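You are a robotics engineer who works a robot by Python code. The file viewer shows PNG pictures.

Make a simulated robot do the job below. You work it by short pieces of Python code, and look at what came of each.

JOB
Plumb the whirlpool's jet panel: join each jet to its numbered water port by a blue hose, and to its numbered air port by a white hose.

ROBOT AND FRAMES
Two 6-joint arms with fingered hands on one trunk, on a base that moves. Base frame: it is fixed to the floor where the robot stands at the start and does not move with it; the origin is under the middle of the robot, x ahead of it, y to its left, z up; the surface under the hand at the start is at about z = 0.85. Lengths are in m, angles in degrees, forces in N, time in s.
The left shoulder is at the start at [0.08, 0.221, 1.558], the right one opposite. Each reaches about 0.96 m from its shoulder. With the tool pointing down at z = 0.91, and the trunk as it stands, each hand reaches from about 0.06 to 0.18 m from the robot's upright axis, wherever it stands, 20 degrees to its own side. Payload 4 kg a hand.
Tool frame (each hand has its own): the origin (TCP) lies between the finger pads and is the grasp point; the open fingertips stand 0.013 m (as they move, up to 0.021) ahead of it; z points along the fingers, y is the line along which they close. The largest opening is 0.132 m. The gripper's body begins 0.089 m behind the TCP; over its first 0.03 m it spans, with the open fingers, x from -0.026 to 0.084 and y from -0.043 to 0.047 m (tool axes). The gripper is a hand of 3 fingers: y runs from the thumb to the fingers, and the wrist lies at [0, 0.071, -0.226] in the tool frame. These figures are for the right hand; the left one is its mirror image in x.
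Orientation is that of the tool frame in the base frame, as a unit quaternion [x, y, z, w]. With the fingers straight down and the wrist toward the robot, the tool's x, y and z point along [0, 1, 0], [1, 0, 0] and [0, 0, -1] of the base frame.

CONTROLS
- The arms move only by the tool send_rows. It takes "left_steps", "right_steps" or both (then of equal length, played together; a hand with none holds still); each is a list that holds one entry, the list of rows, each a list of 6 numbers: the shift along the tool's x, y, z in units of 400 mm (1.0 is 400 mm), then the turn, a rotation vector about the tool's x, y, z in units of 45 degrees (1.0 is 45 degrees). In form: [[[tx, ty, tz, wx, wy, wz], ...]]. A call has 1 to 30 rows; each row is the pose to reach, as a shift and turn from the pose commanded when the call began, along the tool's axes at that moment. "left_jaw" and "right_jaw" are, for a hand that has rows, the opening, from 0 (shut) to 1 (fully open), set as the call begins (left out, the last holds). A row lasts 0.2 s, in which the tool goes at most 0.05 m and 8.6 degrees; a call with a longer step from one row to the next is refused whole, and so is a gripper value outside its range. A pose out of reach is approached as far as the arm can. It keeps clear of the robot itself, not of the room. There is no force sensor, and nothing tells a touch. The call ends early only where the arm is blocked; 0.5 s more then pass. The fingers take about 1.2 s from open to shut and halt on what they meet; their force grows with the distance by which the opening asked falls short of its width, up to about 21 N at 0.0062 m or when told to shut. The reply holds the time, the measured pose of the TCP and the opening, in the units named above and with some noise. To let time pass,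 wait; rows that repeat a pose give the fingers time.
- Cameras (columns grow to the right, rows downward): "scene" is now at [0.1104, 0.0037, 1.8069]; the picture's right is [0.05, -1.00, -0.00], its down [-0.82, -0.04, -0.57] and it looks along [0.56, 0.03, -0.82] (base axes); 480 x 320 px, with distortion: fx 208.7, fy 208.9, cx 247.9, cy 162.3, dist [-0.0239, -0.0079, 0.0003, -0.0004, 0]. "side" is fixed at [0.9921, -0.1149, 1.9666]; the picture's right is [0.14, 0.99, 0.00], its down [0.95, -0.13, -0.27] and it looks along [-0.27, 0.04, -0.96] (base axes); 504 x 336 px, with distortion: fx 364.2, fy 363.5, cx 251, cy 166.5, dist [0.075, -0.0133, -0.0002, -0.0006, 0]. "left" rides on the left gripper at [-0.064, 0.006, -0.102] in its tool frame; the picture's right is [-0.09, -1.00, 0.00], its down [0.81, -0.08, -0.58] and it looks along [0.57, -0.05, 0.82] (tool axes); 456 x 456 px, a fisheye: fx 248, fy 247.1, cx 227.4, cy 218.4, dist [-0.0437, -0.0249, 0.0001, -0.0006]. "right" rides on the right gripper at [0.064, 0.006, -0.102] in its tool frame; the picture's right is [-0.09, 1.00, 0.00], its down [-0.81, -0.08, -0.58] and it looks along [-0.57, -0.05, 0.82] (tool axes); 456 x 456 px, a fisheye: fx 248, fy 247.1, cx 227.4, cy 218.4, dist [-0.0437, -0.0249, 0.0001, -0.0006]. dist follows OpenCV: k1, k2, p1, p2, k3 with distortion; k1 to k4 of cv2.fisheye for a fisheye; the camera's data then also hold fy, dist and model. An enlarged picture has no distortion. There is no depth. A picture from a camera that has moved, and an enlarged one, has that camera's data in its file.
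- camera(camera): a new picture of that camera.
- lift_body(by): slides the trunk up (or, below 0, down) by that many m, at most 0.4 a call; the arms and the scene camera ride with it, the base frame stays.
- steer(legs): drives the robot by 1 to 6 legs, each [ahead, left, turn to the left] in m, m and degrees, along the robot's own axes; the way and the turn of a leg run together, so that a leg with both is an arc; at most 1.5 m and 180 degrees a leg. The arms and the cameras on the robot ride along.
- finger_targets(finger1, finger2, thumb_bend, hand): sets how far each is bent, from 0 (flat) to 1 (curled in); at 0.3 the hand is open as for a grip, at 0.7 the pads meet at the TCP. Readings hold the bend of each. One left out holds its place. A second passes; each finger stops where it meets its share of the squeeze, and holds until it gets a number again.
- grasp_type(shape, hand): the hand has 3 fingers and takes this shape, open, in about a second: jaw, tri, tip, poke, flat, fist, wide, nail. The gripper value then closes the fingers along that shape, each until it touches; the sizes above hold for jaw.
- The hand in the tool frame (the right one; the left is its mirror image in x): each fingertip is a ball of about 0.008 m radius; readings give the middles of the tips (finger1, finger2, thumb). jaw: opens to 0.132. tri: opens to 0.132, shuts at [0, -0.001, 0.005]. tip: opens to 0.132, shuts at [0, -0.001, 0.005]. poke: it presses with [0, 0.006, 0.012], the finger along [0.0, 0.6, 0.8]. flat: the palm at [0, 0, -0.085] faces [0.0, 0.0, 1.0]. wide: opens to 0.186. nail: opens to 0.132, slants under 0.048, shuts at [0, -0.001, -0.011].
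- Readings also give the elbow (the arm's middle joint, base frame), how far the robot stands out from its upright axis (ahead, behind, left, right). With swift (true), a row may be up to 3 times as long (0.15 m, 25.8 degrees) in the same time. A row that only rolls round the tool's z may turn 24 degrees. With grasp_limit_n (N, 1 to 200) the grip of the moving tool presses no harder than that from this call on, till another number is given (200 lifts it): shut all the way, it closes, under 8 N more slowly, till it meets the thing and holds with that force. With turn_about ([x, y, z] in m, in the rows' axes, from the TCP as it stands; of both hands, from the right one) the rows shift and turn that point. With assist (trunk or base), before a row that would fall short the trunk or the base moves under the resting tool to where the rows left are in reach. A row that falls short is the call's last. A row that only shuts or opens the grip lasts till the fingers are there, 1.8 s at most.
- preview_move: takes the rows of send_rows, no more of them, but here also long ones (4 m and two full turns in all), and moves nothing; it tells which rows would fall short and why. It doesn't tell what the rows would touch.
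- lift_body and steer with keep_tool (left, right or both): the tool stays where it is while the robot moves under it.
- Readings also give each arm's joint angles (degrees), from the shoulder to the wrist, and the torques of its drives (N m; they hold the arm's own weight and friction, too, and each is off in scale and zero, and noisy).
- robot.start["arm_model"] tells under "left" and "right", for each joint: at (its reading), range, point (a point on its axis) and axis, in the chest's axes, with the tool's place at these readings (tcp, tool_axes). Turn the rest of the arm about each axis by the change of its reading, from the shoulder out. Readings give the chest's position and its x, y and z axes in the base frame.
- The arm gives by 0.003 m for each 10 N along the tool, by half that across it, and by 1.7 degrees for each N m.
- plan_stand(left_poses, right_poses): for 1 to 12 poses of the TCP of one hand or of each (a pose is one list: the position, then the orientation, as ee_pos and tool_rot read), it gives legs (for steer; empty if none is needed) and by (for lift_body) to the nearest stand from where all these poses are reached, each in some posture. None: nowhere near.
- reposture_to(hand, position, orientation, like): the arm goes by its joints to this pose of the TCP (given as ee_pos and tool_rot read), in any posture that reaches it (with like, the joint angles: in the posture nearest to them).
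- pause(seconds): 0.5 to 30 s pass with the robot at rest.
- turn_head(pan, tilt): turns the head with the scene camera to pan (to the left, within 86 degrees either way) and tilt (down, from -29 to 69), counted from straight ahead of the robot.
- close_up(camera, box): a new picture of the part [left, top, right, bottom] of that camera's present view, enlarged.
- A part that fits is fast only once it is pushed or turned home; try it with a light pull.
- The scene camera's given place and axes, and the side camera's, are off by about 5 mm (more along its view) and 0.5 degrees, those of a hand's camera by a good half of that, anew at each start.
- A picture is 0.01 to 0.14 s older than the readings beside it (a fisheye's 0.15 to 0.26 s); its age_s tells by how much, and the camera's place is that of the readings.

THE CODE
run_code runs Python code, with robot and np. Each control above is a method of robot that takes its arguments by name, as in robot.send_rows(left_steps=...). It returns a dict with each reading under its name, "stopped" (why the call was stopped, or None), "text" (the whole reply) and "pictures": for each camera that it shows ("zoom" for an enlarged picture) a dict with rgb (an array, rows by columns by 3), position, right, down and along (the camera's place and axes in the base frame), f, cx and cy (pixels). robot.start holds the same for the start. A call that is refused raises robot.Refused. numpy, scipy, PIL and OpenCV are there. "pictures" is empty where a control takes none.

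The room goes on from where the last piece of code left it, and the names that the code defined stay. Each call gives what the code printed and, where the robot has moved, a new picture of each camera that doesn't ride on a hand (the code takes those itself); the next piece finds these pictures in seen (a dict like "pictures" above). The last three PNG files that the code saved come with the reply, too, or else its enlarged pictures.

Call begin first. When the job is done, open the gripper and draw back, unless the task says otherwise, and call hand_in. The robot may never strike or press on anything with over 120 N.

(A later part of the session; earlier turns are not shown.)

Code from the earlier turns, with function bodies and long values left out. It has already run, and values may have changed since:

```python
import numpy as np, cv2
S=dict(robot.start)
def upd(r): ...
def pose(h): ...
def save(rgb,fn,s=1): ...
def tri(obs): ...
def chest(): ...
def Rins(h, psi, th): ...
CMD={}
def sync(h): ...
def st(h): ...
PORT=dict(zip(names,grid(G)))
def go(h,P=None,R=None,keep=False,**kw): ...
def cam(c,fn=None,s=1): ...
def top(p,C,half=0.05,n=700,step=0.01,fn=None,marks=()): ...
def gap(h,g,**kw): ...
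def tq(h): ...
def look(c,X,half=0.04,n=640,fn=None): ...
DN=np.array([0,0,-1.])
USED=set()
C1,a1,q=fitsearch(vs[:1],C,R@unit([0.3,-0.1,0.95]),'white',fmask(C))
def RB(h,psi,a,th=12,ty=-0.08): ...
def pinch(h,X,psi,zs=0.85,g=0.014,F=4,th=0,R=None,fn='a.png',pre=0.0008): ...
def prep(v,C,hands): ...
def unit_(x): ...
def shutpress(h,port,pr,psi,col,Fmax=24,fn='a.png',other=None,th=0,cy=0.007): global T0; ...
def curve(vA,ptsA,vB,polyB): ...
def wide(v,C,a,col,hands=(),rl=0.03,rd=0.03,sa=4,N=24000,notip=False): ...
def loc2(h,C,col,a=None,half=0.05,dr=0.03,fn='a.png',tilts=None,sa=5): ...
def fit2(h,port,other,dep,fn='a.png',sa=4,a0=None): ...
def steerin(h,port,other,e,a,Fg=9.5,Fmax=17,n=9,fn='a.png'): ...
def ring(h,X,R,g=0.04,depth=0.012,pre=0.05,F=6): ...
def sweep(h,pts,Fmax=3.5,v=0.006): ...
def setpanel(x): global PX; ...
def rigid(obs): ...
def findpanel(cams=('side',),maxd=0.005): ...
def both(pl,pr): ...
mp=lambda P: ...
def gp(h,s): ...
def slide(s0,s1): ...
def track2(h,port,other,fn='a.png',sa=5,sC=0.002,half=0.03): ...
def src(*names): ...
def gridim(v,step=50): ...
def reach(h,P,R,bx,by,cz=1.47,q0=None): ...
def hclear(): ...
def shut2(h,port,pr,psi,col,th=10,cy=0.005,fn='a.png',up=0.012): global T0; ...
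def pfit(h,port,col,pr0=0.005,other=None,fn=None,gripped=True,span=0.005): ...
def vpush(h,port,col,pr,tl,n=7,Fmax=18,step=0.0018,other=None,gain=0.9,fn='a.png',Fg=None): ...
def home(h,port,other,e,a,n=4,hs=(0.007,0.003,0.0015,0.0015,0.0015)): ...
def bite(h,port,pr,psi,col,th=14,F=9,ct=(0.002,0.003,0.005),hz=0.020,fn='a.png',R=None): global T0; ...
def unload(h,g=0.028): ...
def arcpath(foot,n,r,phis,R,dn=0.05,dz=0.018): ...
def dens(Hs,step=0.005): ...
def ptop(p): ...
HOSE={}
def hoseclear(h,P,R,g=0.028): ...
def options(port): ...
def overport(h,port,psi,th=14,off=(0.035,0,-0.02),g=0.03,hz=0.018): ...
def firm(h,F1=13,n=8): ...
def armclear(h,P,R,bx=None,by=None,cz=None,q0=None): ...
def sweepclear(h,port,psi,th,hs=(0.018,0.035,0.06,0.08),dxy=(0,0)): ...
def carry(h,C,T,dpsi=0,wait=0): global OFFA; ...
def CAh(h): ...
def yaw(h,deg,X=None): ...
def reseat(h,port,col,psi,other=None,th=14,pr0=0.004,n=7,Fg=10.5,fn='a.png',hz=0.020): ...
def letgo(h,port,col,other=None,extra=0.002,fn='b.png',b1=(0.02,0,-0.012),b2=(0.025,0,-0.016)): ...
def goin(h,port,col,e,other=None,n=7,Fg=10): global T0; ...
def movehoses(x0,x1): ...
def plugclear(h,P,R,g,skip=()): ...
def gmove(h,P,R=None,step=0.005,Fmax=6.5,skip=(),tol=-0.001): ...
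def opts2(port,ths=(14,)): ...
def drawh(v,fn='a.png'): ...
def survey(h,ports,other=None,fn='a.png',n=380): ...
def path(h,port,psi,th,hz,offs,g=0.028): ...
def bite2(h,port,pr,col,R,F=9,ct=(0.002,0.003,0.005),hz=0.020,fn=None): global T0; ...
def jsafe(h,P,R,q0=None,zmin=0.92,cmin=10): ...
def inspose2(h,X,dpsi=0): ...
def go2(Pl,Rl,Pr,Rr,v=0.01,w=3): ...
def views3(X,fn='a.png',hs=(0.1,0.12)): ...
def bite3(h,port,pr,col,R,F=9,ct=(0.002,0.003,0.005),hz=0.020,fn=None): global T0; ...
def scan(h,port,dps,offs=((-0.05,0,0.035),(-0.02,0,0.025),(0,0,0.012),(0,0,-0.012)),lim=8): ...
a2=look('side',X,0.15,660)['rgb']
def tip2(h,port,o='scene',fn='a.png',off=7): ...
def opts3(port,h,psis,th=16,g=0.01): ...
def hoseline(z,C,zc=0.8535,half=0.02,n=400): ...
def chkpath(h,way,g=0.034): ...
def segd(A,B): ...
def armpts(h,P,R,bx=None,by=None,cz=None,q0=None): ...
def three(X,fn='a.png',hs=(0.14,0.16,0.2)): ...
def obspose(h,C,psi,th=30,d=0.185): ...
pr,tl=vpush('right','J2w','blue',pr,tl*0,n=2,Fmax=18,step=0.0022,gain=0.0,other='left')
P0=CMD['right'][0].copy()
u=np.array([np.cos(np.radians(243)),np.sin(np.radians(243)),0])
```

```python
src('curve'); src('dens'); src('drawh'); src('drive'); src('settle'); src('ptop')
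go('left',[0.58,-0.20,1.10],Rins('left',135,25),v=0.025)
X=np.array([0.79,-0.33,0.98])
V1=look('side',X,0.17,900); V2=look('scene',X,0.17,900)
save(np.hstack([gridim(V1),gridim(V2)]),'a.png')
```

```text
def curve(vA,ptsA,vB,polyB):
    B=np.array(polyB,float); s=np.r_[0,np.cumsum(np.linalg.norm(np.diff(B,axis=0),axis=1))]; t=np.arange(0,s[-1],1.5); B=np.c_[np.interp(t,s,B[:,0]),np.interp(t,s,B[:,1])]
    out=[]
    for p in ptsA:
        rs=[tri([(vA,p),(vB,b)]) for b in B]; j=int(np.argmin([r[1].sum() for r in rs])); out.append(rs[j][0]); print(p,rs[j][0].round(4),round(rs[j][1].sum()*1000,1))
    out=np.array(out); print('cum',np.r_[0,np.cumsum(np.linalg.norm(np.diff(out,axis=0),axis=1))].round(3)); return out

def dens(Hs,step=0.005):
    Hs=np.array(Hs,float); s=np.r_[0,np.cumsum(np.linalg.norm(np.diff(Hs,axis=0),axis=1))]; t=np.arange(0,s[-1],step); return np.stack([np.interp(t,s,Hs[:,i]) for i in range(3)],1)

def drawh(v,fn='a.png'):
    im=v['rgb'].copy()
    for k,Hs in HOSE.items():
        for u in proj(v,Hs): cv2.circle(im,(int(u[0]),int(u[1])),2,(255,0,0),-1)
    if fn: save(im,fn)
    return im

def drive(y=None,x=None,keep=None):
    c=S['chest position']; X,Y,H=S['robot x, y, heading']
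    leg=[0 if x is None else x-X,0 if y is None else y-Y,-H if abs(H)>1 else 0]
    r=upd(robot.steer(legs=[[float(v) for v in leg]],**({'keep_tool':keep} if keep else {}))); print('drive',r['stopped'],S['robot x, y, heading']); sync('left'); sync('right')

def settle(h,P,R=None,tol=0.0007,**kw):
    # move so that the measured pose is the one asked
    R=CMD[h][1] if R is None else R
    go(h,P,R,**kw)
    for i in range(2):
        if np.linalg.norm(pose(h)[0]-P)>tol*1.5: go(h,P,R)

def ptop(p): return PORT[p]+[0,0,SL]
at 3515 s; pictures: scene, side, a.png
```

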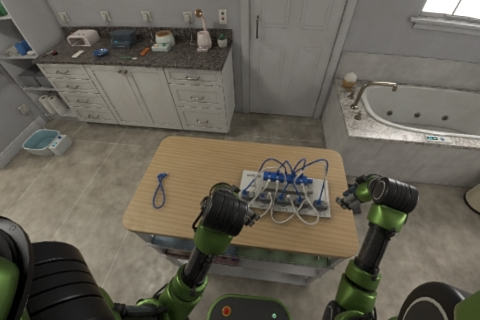

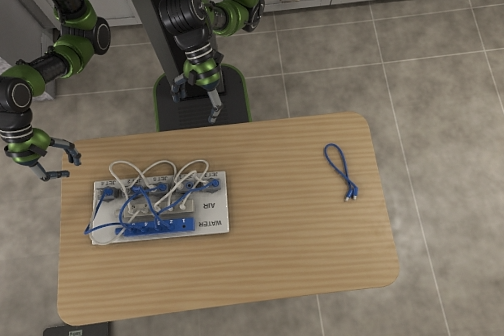

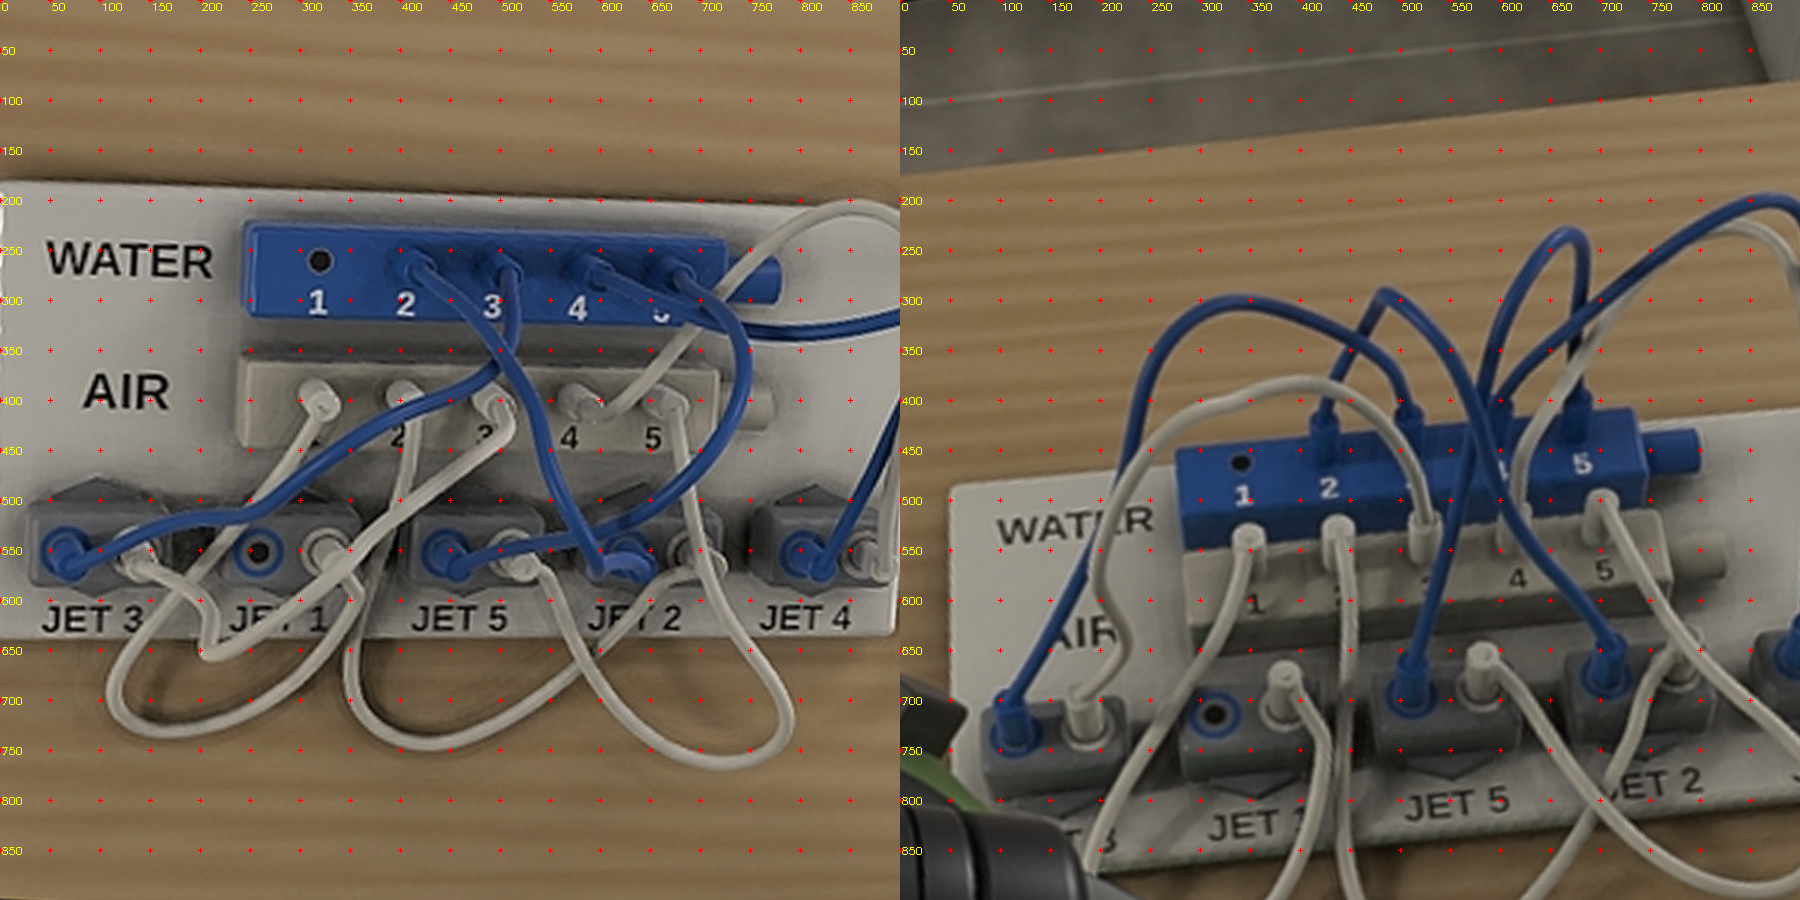

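```python
c=curve(V1,[(455,302),(495,345),(525,390),(545,450),(565,505),(585,550),(602,572),(625,562)],V2,[(424,415),(440,375),(465,320),(485,292),(510,305),(550,350),(580,405),(595,465),(615,525),(660,580),(710,640)])
save(np.hstack([drawh(V1,None),drawh(V2,None)]),'a.png')
```

```text
(455, 302) [ 0.8433 -0.3363  0.9609] 0.0
(495, 345) [ 0.8329 -0.3426  1.0011] 0.0
(525, 390) [ 0.821  -0.347   1.0301] 0.2
(545, 450) [ 0.8029 -0.3493  1.0505] 0.1
(565, 505) [ 0.7852 -0.3538  1.0616] 0.0
(585, 550) [ 0.7687 -0.3612  1.0619] 0.1
(602, 572) [ 0.737  -0.3926  0.9716] 0.0
(625, 562) [ 0.7313 -0.4122  0.9355] 0.1
cum [0.    0.042 0.074 0.101 0.122 0.141 0.241 0.283]
at 3515 s; pictures: a.png
```

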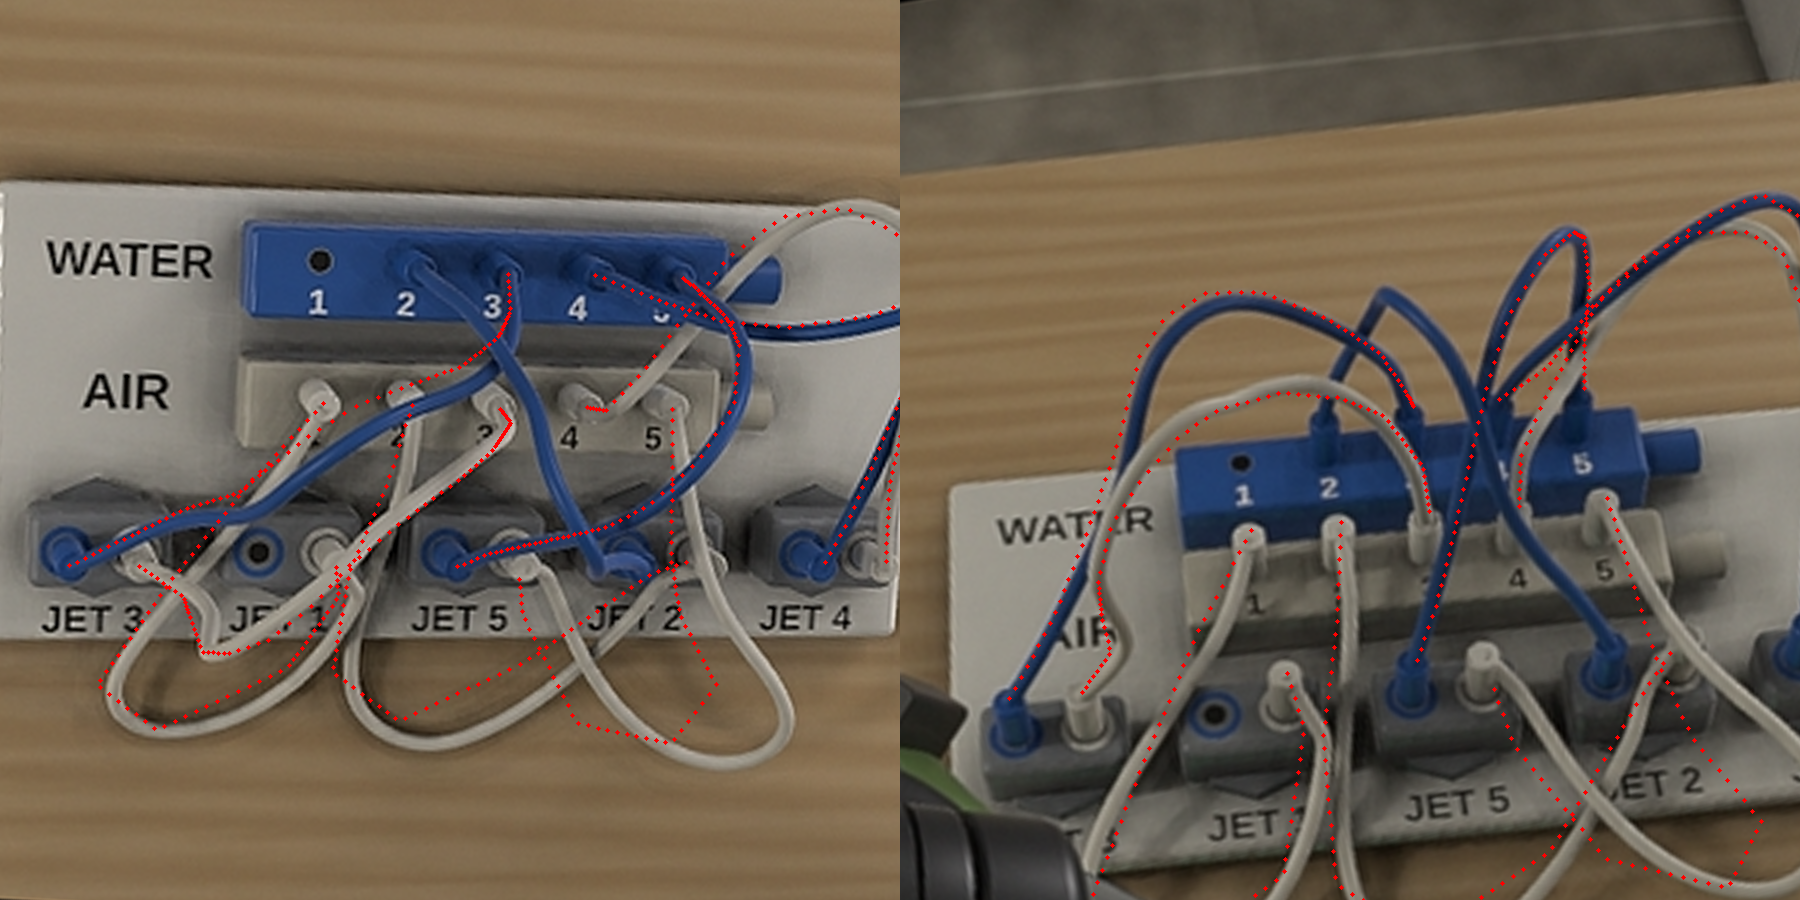

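```python
HOSE['B2']=dens([ptop('W2'),*c[:6],[0.750,-0.368,1.04],[0.742,-0.378,1.005],c[6],c[7],ptop('J2w')])
c3=curve(V1,[(512,310),(495,365),(440,398),(370,428),(300,472),(240,514),(180,522),(120,542)],V2,[(508,405),(490,370),(455,340),(400,315),(340,300),(290,315),(250,365),(235,430),(215,500),(170,600),(115,705)])
HOSE['B3']=dens([ptop('W3'),*c3,ptop('J3w')])
for th in (14,24):
    print('th',th); opts3('W1','right',range(290,365,10),th=th); opts3('W1','left',range(10,100,15),th=th); opts3('J1w','right',range(200,270,10),th=th); opts3('J1w','left',range(140,200,10),th=th)
```

```text
(512, 310) [ 0.8363 -0.3626  0.9402] 2.0
(495, 365) [ 0.8238 -0.3448  0.9918] 0.0
(440, 398) [ 0.8189 -0.316   1.0284] 0.1
(370, 428) [ 0.8127 -0.287   1.0469] 0.1
(300, 472) [ 0.7974 -0.2629  1.0436] 0.2
(240, 514) [ 0.7757 -0.2459  1.01  ] 0.1
(180, 522) [ 0.7648 -0.2285  0.9709] 0.0
(120, 542) [ 0.7507 -0.2088  0.9392] 0.1
cum [0.    0.056 0.103 0.138 0.167 0.21  0.254 0.294]
th 14
W1 right 290 {'B3': -5, 'B2': -7, 'plug': 6}
W1 right 300 {'B3': -2, 'B2': -10, 'plug': 2}
W1 right 310 {'B3': -1, 'B2': -13, 'plug': -2}
W1 right 320 {'B3': -1, 'B2': -11, 'plug': -6}
W1 right 330 {'B3': 2, 'B2': -13, 'plug': -8}
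W1 right 340 {'B3': 1, 'B2': -9, 'plug': -7}
W1 right 350 {'B3': 3, 'B2': -13, 'plug': -4}
W1 right 360 {'B3': 8, 'B2': -13, 'plug': 0}
W1 left 10 {'B2': -2, 'plug': -2}
W1 left 25 {'B2': 6, 'plug': 3}
W1 left 40 {'plug': 9}
W1 left 55 {}
W1 left 70 {}
W1 left 85 {'B3': 3}
J1w right 200 {'W3': -10, 'L1': -1, 'plug': -3}
J1w right 210 {'W3': -5, 'L1': 3, 'plug': 1}
J1w right 220 {'W3': 0, 'L1': 8, 'plug': 5}
J1w right 230 {'W3': 6, 'plug': 8}
J1w right 240 {'W3': 3}
J1w right 250 {'W3': -3, 'L1': 8}
J1w right 260 {'W3': -9, 'L1': 6, 'plug': 8}
J1w left 140 {'W3': -29, 'L1': -6, 'B3': -13, 'plug': -7}
J1w left 150 {'W3': -23, 'L1': -7, 'B3': -11, 'plug': -7}
J1w left 160 {'W3': -17, 'L1': -6, 'B3': -3, 'plug': -5}
J1w left 170 {'W3': -12, 'L1': -2, 'B3': 5, 'plug': -3}
J1w left 180 {'W3': -10, 'L1': -4, 'plug': -5}
J1w left 190 {'W3': -5, 'L1': -8, 'plug': -9}
th 24
W1 right 290 {'B5': 2, 'B3': -7, 'B2': -12, 'plug': 6}
W1 right 300 {'B3': -5, 'B2': -11, 'plug': 1}
W1 right 310 {'B3': -3, 'B2': -8, 'plug': -4}
W1 right 320 {'B3': 0, 'B2': -12, 'plug': -8}
W1 right 330 {'B3': 1, 'B2': -12, 'plug': -11}
W1 right 340 {'B3': 3, 'B2': -13, 'plug': -9}
W1 right 350 {'B3': 8, 'B2': -12, 'plug': -4}
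W1 right 360 {'B2': -10, 'plug': 0}
W1 left 10 {'B2': 0, 'plug': -1}
W1 left 25 {'B2': 7, 'plug': 4}
W1 left 40 {}
W1 left 55 {}
W1 left 70 {}
W1 left 85 {}
J1w right 200 {'W3': -6, 'L1': -3, 'plug': -5}
J1w right 210 {'W3': -2, 'L1': 2, 'plug': -1}
J1w right 220 {'W3': 3, 'L1': 6, 'plug': 3}
J1w right 230 {'W3': 8, 'plug': 7}
J1w right 240 {}
J1w right 250 {'L1': 8}
J1w right 260 {'W3': 4, 'L1': 7, 'plug': 8}
J1w left 140 {'W3': -13, 'L1': -4, 'B3': -14, 'plug': -4}
J1w left 150 {'W3': -8, 'L1': -5, 'B3': -6, 'plug': -5}
J1w left 160 {'W3': -8, 'L1': -5, 'B3': 1, 'plug': -4}
J1w left 170 {'W3': -11, 'L1': -3, 'B3': 9, 'plug': -3}
J1w left 180 {'W3': -8, 'L1': -5, 'plug': -4}
J1w left 190 {'W3': -2, 'L1': -9, 'plug': -9}
at 3515 s; pictures: none, as the robot has not moved
```

```python
z=look('side',[0.74,0.21,0.855],0.13,900)
im=top(z,[0.74,0.21,0.8535],0.12,900,0.02)
save(im,'a.png')
for bx,by,cz in ((0.189,-0.259,1.43),(0.189,-0.259,1.37),(0.10,-0.259,1.43),(0.189,-0.1,1.43),(0.189,-0.4,1.43)):
    print((bx,by,cz),[ (psi,)+tuple(armclear('left',np.array([0.757,0.204,0.8635]),Rins('left',psi,0),bx,by,cz,q0=[20,20,0,70,0,-60,-60])[:3]) for psi in (180,216)])
```

```text
(0.189, -0.259, 1.43) [(180, array([  18.,   23.,    0.,   72.,  -38.,  -82., -107.]), np.float64(0.0), 33), (216, array([  18.,   31.,    0.,   58.,  -39., -101.,  -76.]), np.float64(0.0), 14)]
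(0.189, -0.259, 1.37) [(180, array([  18.,   23.,    0.,   81.,  -38.,  -89., -113.]), np.float64(0.0001), 26), (216, array([  18.,   31.,    0.,   69.,  -40., -109.,  -83.]), np.float64(0.0), 6)]
(0.1, -0.259, 1.43) [(180, array([ 15.,  41.,   0.,  40., -40., -74., -97.]), np.float64(0.0), 38), (216, array([ 16.,  61.,   0.,   2., -37., -81., -58.]), np.float64(0.0162), 0)]
(0.189, -0.1, 1.43) [(180, array([  0.,  18.,   0.,  79., -40., -95., -95.]), np.float64(0.0), 20), (216, array([   2.,   25.,    0.,   68.,  -36., -113.,  -65.]), np.float64(0.0), 2)]
(0.189, -0.4, 1.43) [(180, array([  31.,   35.,    0.,   52.,  -36.,  -68., -114.]), np.float64(0.0), 47), (216, array([ 30.,  49.,   0.,  27., -40., -82., -77.]), np.float64(0.0), 25)]
at 3515 s; pictures: a.png
```

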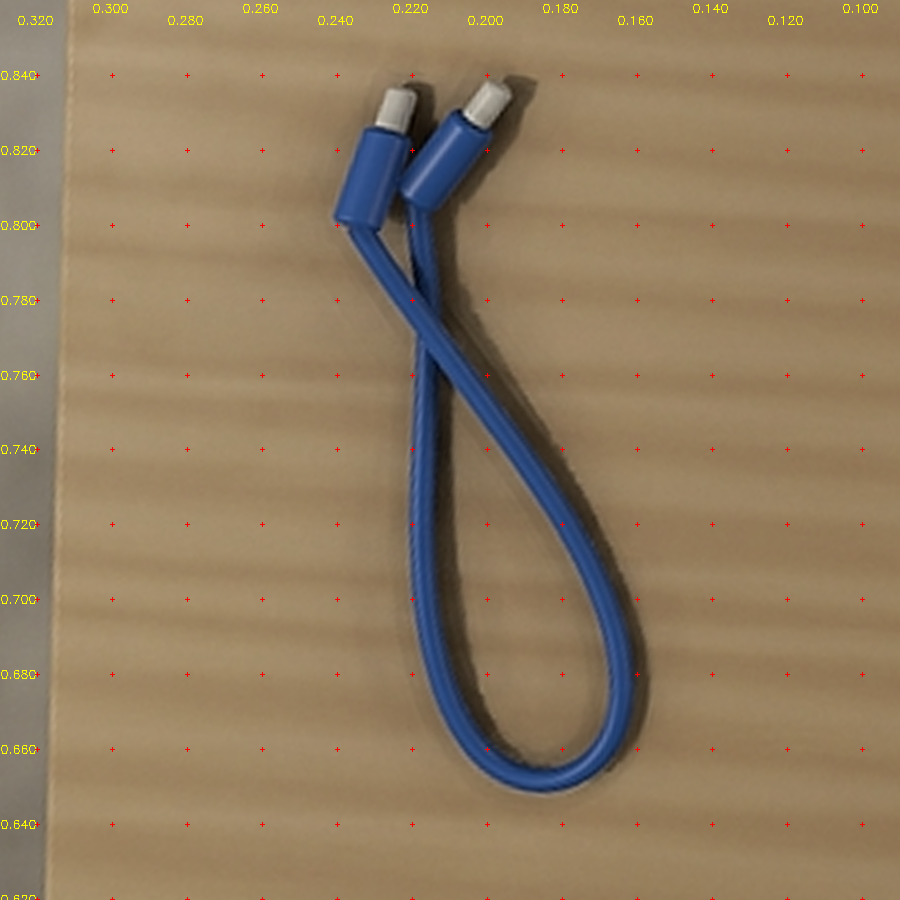

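```python
gap('left',0.03,grasp_limit_n=10)
way=[([0.62,-0.02,1.08],Rins('left',165,15)),([0.72,0.15,1.0],Rins('left',205,5)),([0.746,0.196,0.92],Rins('left',215,0))]; chkpath('left',way,0.03)
for P,R in way: go('left',P,R,v=0.025)
upd(robot.pause(seconds=0.6)); st('left')
z=look('left',[0.755,0.205,0.854],0.07,800)
a1=top(z,[0.755,0.205,0.8535],0.06,800,0.01); a2=top(look('side',[0.755,0.205,0.854],0.07,800),[0.755,0.205,0.8535],0.06,800,0.01)
save(np.hstack([a1,a2]),'a.png')
```

```text
[ 0.62 -0.02  1.08] {} 0.287
[0.72 0.15 1.  ] {} 0.409
[0.746 0.196 0.92 ] {} 0.569
(False, array([  11.279 ,   18.2806,    0.    ,  103.2837,  -45.2952, -115.    , -100.9094]), np.float64(0.0))
Traceback (most recent call last):
  File "code494", line 3, in <module>
    for P,R in way: go('left',P,R,v=0.025)
                    ~~^^^^^^^^^^^^^^^^^^^^
  File "code17", line 5, in go
    return _go(h,P,R,**kw)
  File "code10", line 7, in go
    if not ok: raise Short('model says unreachable %s'%q.round())
               ^^^^^^^^^^^^^^^^^^^^^^^^^^^^^^^^^^^^^^^^^^^^^^^^^^
Short: model says unreachable [  11.   18.    0.  104.  -45. -115. -101.]
at 3519 s; pictures: scene, side
```

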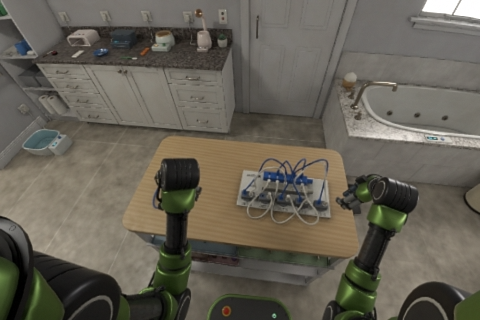

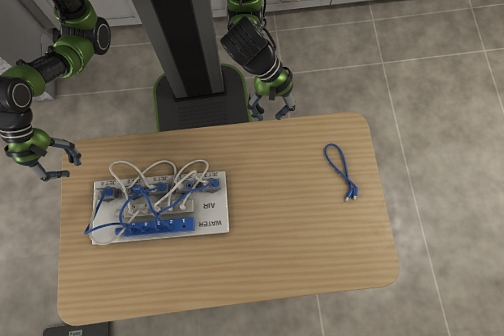

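```python
r=upd(robot.lift_body(by=0.04)); sync('left'); sync('right'); print(chest()[0])
way=[([0.72,0.15,0.97],Rins('left',178,6)),([0.746,0.196,0.915],Rins('left',214,0))]; chkpath('left',way,0.03)
print(armclear('left',np.array([0.746,0.196,0.8635]),Rins('left',214,0),q0=S['left_joint angles'])[:3])
```

```text
[ 0.1876 -0.2552  1.4708]
[0.72 0.15 0.97] {} 0.411
[0.746 0.196 0.915] {} 0.551
(True, array([  17.3309,   27.9003,    0.    ,   65.4253,  -39.3651, -102.8939,  -79.8145]), np.float64(2.469172910442154))
(array([ 17.,  29.,   0.,  55., -38., -95., -74.]), np.float64(0.0001), 20)
at 3520 s; pictures: scene, side
```

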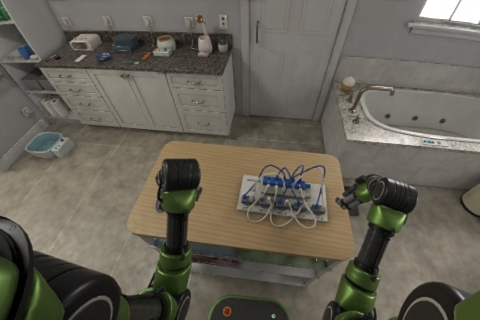

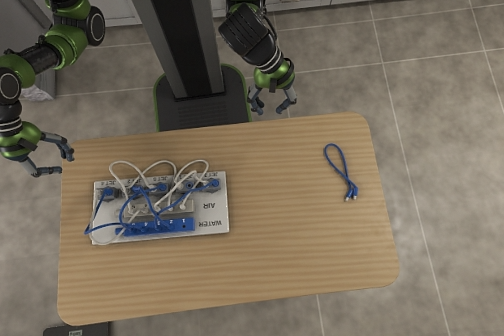

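```python
for P,R in way: go('left',P,R,v=0.025)
upd(robot.pause(seconds=0.6)); st('left')
z=look('left',[0.755,0.205,0.854],0.07,800)
a1=top(z,[0.755,0.205,0.8535],0.06,800,0.01); a2=top(look('side',[0.755,0.205,0.854],0.07,800),[0.755,0.205,0.8535],0.06,800,0.01)
save(np.hstack([a1,a2]),'a.png'); save(z['rgb'],'b.png')
```

```text
left P [0.7466 0.1953 0.9167] err [ 0.6 -0.7  1.7] rot [ 0.1 -0.1 -0.1] q [17.4, 26.6, 0.0, 68.5, -39.7, -104.0, -80.9] gap 0.0309
at 3525 s; pictures: scene, side, a.png, b.png
```

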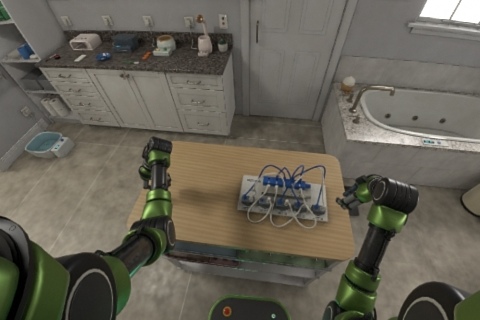

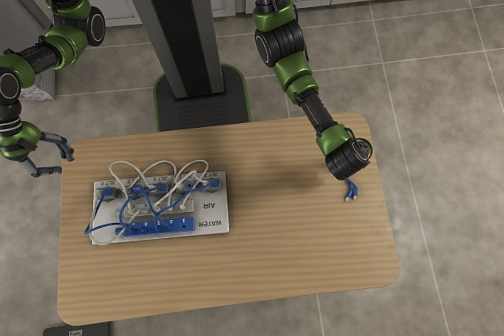

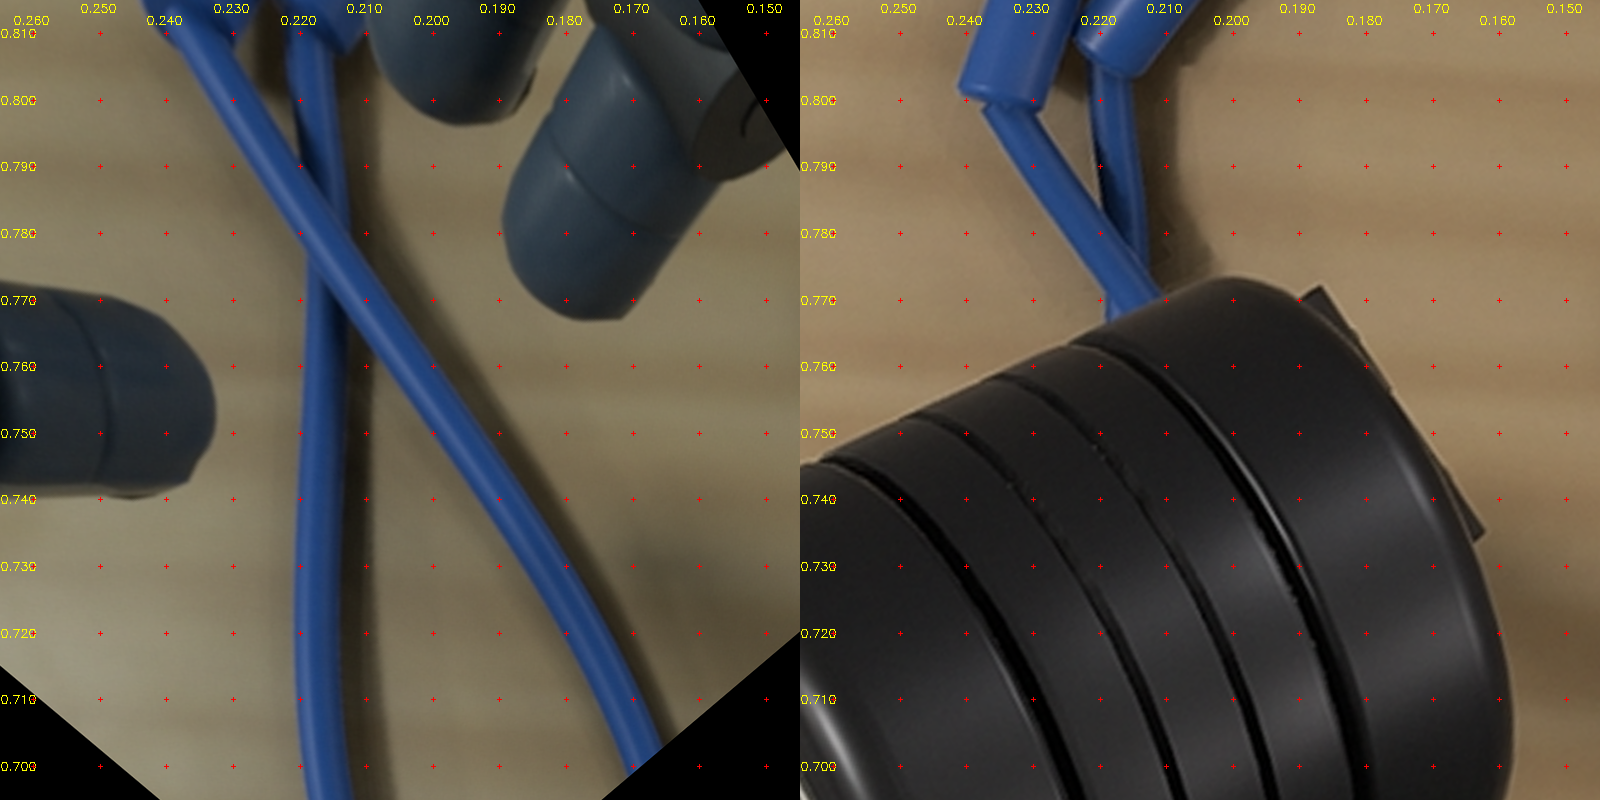

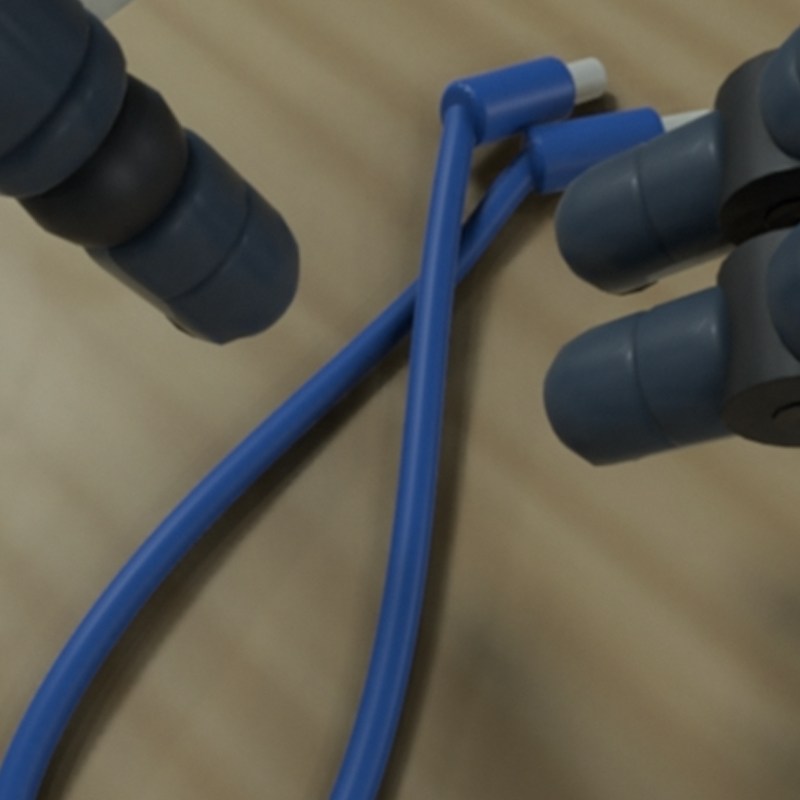

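```python
print(hoseline(z,(0.744,0.192),half=0.012))
pinch('left',(0.747,0.194),215,g=0.015,pre=0.0005)
```

```text
(array([0.7439, 0.1921]), np.float64(34.378055461742576), np.float64(0.005787103385966803))
[0.749  0.1935 0.8649] [[-0.0127, 0.0069, 0.0065], [0.0114, 0.0067, 0.0062], [0.0002, -0.0122, 0.005]]
[0.7489 0.1937 0.8653] [[-0.0127, 0.0069, 0.0065], [0.0122, 0.0078, 0.0058], [-0.0002, -0.0113, 0.0058]]
0.0 [[-0.0127, 0.0069, 0.0065], [0.0122, 0.0078, 0.0058], [-0.0002, -0.0113, 0.0058]]
at 3539 s; pictures: scene, side, a.png
```

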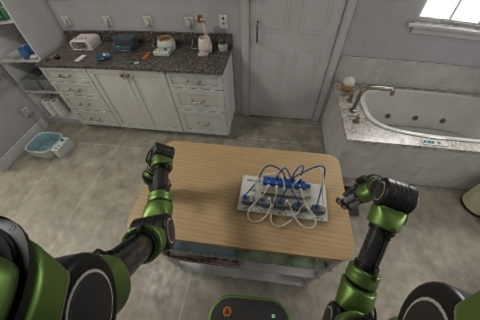

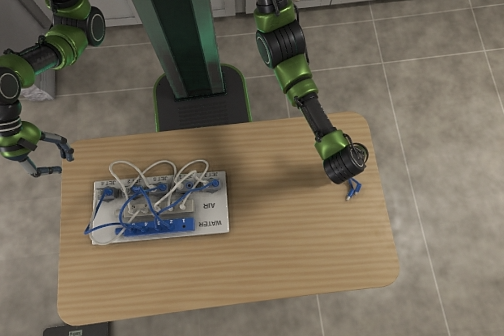

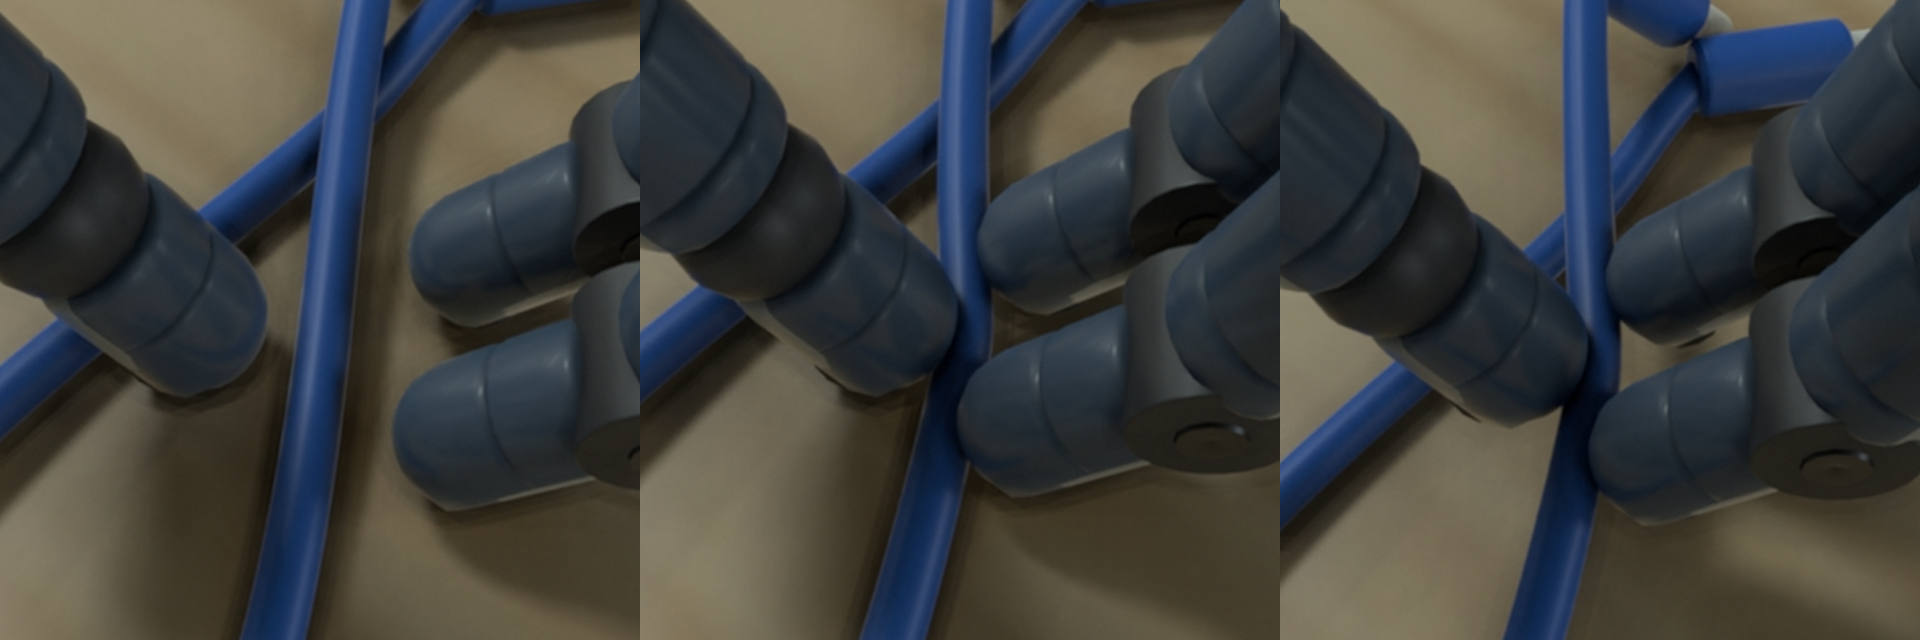

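```python
way=[([0.752,0.17,0.94],Rins('left',195,4)),([0.77,0.12,1.03],Rins('left',160,12)),([0.80,0.08,1.12],Rins('left',132,24)),([0.83,0.06,1.215],Rins('left',120,32))]; chkpath('left',way,0.0)
for P,R in way[:2]:
    go('left',P,R,v=0.006,w=2); print((np.array(S['left_fingertips'])*1000).round(1).tolist())
save(np.hstack([cv2.resize(cam('left')['rgb'],(640,640)),look('scene',[0.76,0.15,0.95],0.18,640)['rgb'],look('side',[0.76,0.15,0.95],0.2,640)['rgb']]),'a.png')
```

```text
[0.752 0.17  0.94 ] {} 0.57
[0.77 0.12 1.03] {} 0.548
[0.8  0.08 1.12] {} 0.551
[0.83  0.06  1.215] {} 0.568
(True, array([  19.151 ,   31.0917,    0.    ,  108.657 ,   16.5781,  -92.4063, -149.8925]), np.float64(16.141860668259525))
[[-12.7, 6.9, 6.5], [12.2, 7.8, 5.8], [-0.2, -11.3, 5.8]]
[[-12.7, 6.9, 6.5], [12.2, 7.8, 5.8], [-0.2, -11.3, 5.8]]
at 3547 s; pictures: scene, side, a.png
```

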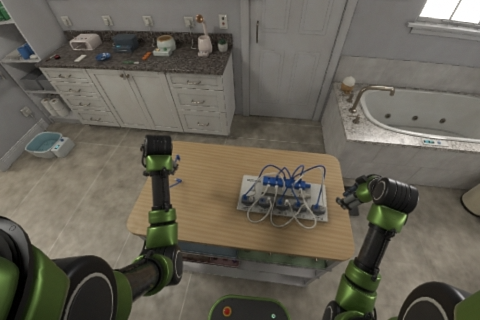

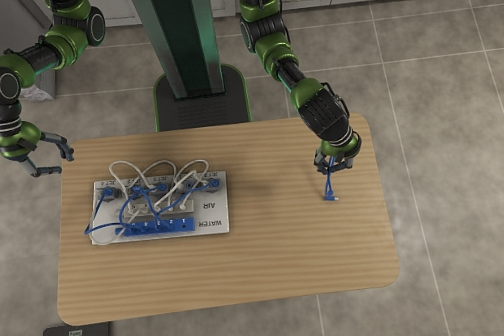

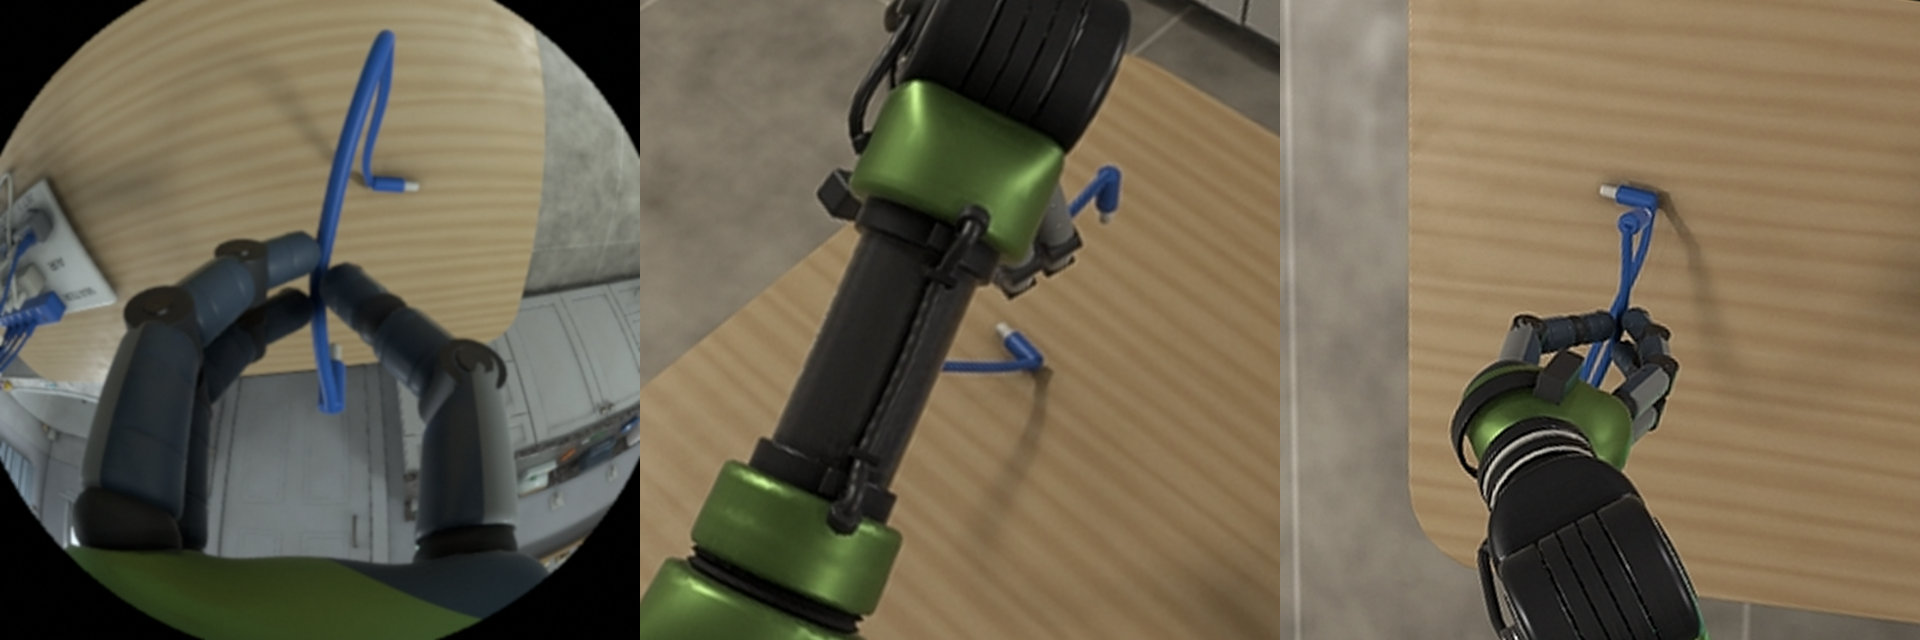

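```python
for P,R in way[2:]:
    go('left',P,R,v=0.006,w=2)
go('left',[0.87,-0.09,1.255],Rins('left',120,32),v=0.01); print((np.array(S['left_fingertips'])*1000).round(1).tolist())
go('right',[0.73,-0.62,1.17],Rins('right',235,15),v=0.025)
r=upd(robot.lift_body(by=-0.04)); sync('left'); sync('right'); print(chest()[0]); st('left'); st('right')
Pt=np.array([0.80,-0.70,1.08]); Rt=Rins('right',315,15)
jsafe('right',Pt,Rt,q0=np.array([31.8,43.7,0,72,45.9,-110.8,128.4]))
X=pose('left')[0]+[0,-0.02,-0.19]
V1=look('side',X,0.15,640); V2=look('right',X,0.15,640); V3=look('scene',X,0.15,640)
save(np.hstack([gridim(V1),gridim(V2),gridim(V3)]),'a.png')
```

```text
[[-12.7, 6.9, 6.5], [12.2, 7.8, 5.8], [-0.2, -11.3, 5.8]]
[ 0.1888 -0.2562  1.4304]
left P [ 0.867  -0.0917  1.218 ] err [0. 0. 0.] rot [0. 0. 0.] q [0.6, 36.5, 0.0, 108.7, 2.6, -95.7, -138.0] gap 0.0
right P [ 0.7305 -0.6211  1.1308] err [0. 0. 0.] rot [0. 0. 0.] q [23.2, 20.5, 0.0, 124.1, 3.5, -101.9, -160.1] gap 0.0197
jgo [  32.   44.    0.   71.   46. -110.  128.] n 51 low 1.057 box [ 0.7379 -0.744   1.0754] [ 0.9216 -0.5801  1.1912]
jsafe {'B4': 144, 'W3': 261, 'W4': 170, 'L5': 249, 'L2': 253, 'L1': 344, 'B5': 168, 'B3': 264, 'B2': 211, 'plug': 208} 0.428
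right P [ 0.7984 -0.6995  1.0799] err [-1.6  0.5 -0.1] rot [0. 0. 0.] q [32.0, 42.9, 0.0, 73.5, 46.3, -111.4, 128.7] gap 0.0197
at 3576 s; pictures: scene, side, a.png
```

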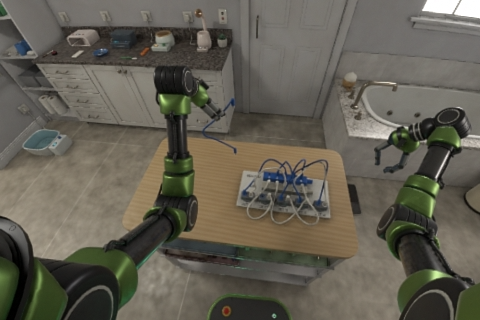

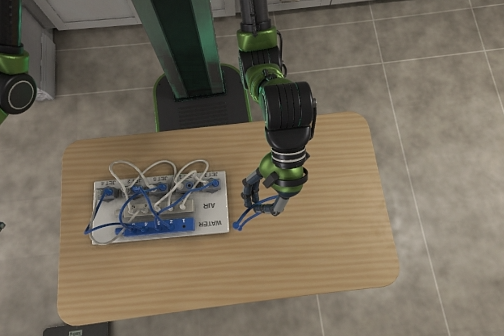

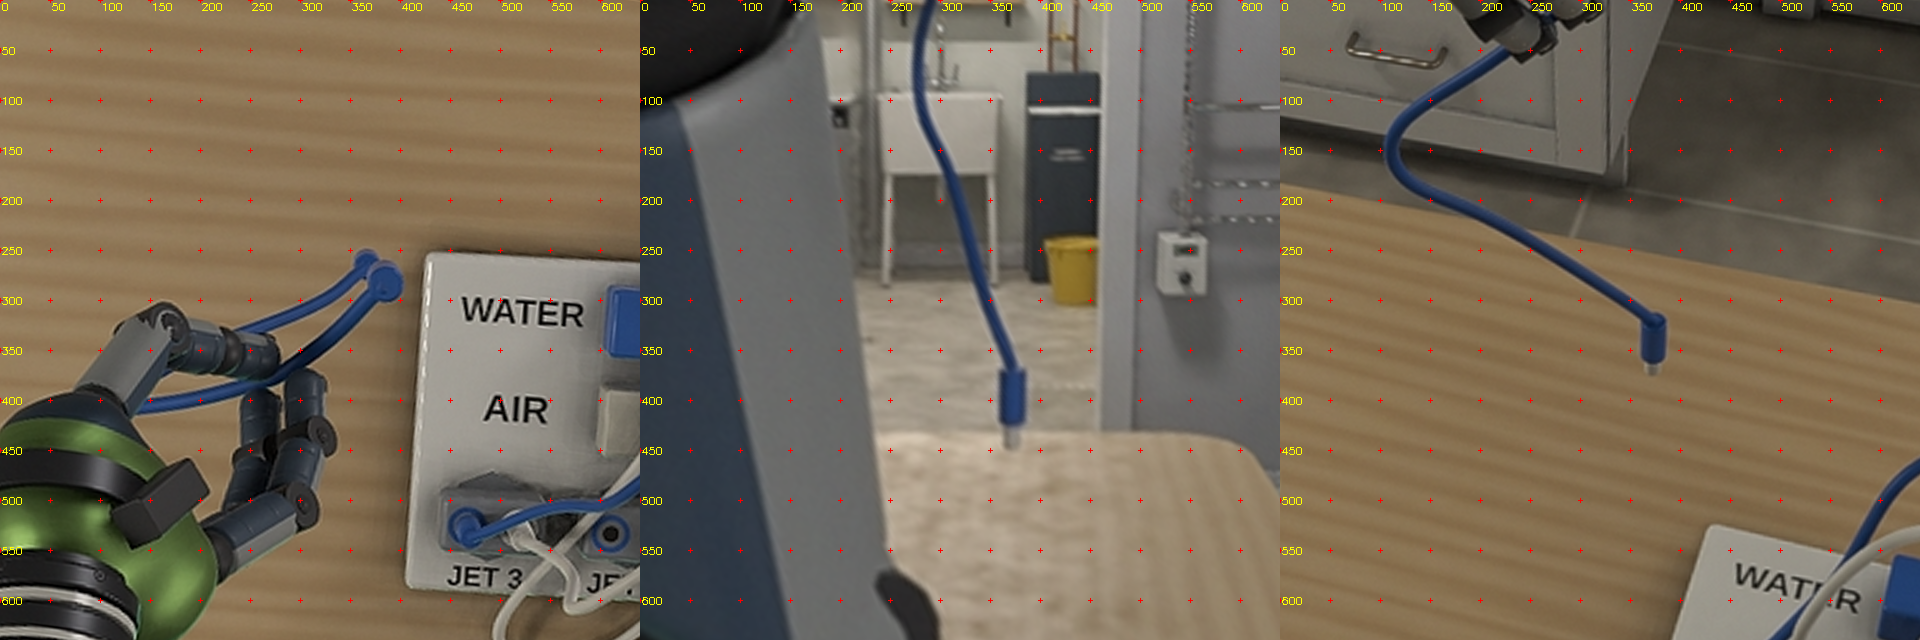

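```python
CA,res=tri([(V1,(366,262)),(V2,(372,397)),(V3,(374,340))]); print(CA,res); OFFA=CA-pose('left')[0]; print(OFFA)
carry('left',CAh('left'),(0.895,-0.262,0.995),0,2)
C=CAh('left'); print(C)
Rg=RB('right',303,DN,22,0.0); Pg=C-Rg@[0.004,0.001,0.0105]+Rg@[0.05,0,-0.02]
print(Pg,armclear('right',Pg,Rg,q0=S['right_joint angles']))
gap('right',0.034,grasp_limit_n=10)
way=[([0.90,-0.62,1.07],Rins('right',310,22)),([0.935,-0.45,1.06],Rg),(Pg,Rg)]
chkpath('right',way)
```

```text
[ 0.891  -0.1338  0.9941] [0.0006 0.001  0.0012]
[ 0.0232 -0.042  -0.2227]
[ 0.895  -0.26    0.9965]
[ 0.9253 -0.3048  1.0075] (array([ -5.,  48.,   0.,  50.,  36., -70., 157.]), np.float64(0.0001), 15, {'B4': 147, 'W3': 166, 'W4': 197, 'L5': 243, 'L2': 253, 'L1': 272, 'B5': 100, 'B3': 165, 'B2': 116}, array([ 0.57, -0.45,  1.21]))
[ 0.9  -0.62  1.07] {} 0.368
[ 0.935 -0.45   1.06 ] {} 0.233
[ 0.925 -0.305  1.008] {} 0.115
(True, array([ -4.8512,  47.8723,   0.    ,  49.871 ,  35.7884, -70.2702, 156.6209]), np.float64(5.5530720421645725))
at 3583 s; pictures: scene, side
```

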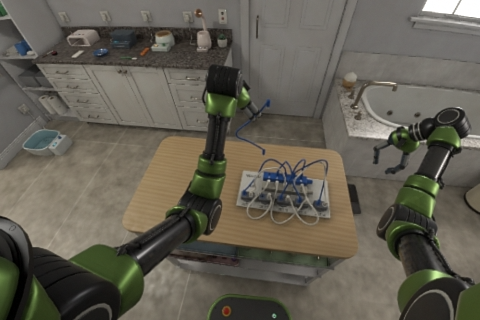

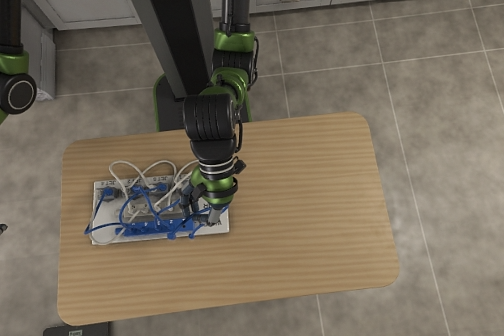

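```python
for by in (-0.259,-0.22,-0.19):
    for psi in (292,298):
        R=RB('right',psi,DN,18,-0.1); print(by,psi,armclear('right',PORT['W1']+[0,0,0.02],R,by=by,q0=[-5,40,0,55,30,-72,160])[:4],{k:v for k,v in hoseclear('right',PORT['W1']+[0,0,0.022]-R@[0.003,0,0.003],R,0.004).items() if v<10})
```

```text
-0.259 292 (array([ -9.,  32.,   0.,  65.,  22., -66., 172.]), np.float64(0.0), 0, {'B4': 96, 'W3': 79, 'W4': 127, 'L5': 170, 'L2': 172, 'L1': 183, 'B5': 21, 'B3': 75, 'B2': 29}) {'B3': 2, 'B2': -9, 'plug': 7}
-0.259 298 (array([ -9.,  33.,   0.,  62.,  26., -67., 165.]), np.float64(0.0001), 7, {'B4': 94, 'W3': 81, 'W4': 128, 'L5': 171, 'L2': 173, 'L1': 185, 'B5': 21, 'B3': 77, 'B2': 31}) {'B3': 2, 'B2': -10, 'plug': 5}
-0.22 292 (array([ -5.,  31.,   0.,  67.,  24., -68., 168.]), np.float64(0.0), 4, {'B4': 96, 'W3': 77, 'W4': 127, 'L5': 170, 'L2': 171, 'L1': 182, 'B5': 21, 'B3': 75, 'B2': 27}) {'B3': 2, 'B2': -9, 'plug': 7}
-0.22 298 (array([ -5.,  32.,   0.,  64.,  27., -70., 162.]), np.float64(0.0001), 10, {'B4': 95, 'W3': 79, 'W4': 128, 'L5': 171, 'L2': 172, 'L1': 184, 'B5': 22, 'B3': 76, 'B2': 28}) {'B3': 2, 'B2': -10, 'plug': 5}
-0.19 292 (array([ -2.,  30.,   0.,  67.,  26., -70., 165.]), np.float64(0.0), 7, {'B4': 96, 'W3': 75, 'W4': 128, 'L5': 171, 'L2': 170, 'L1': 180, 'B5': 22, 'B3': 74, 'B2': 26}) {'B3': 2, 'B2': -9, 'plug': 7}
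-0.19 298 (array([ -2.,  32.,   0.,  65.,  29., -71., 159.]), np.float64(0.0), 13, {'B4': 95, 'W3': 77, 'W4': 128, 'L5': 171, 'L2': 171, 'L1': 182, 'B5': 22, 'B3': 75, 'B2': 27}) {'B3': 2, 'B2': -10, 'plug': 5}
at 3583 s; pictures: none, as the robot has not moved
```

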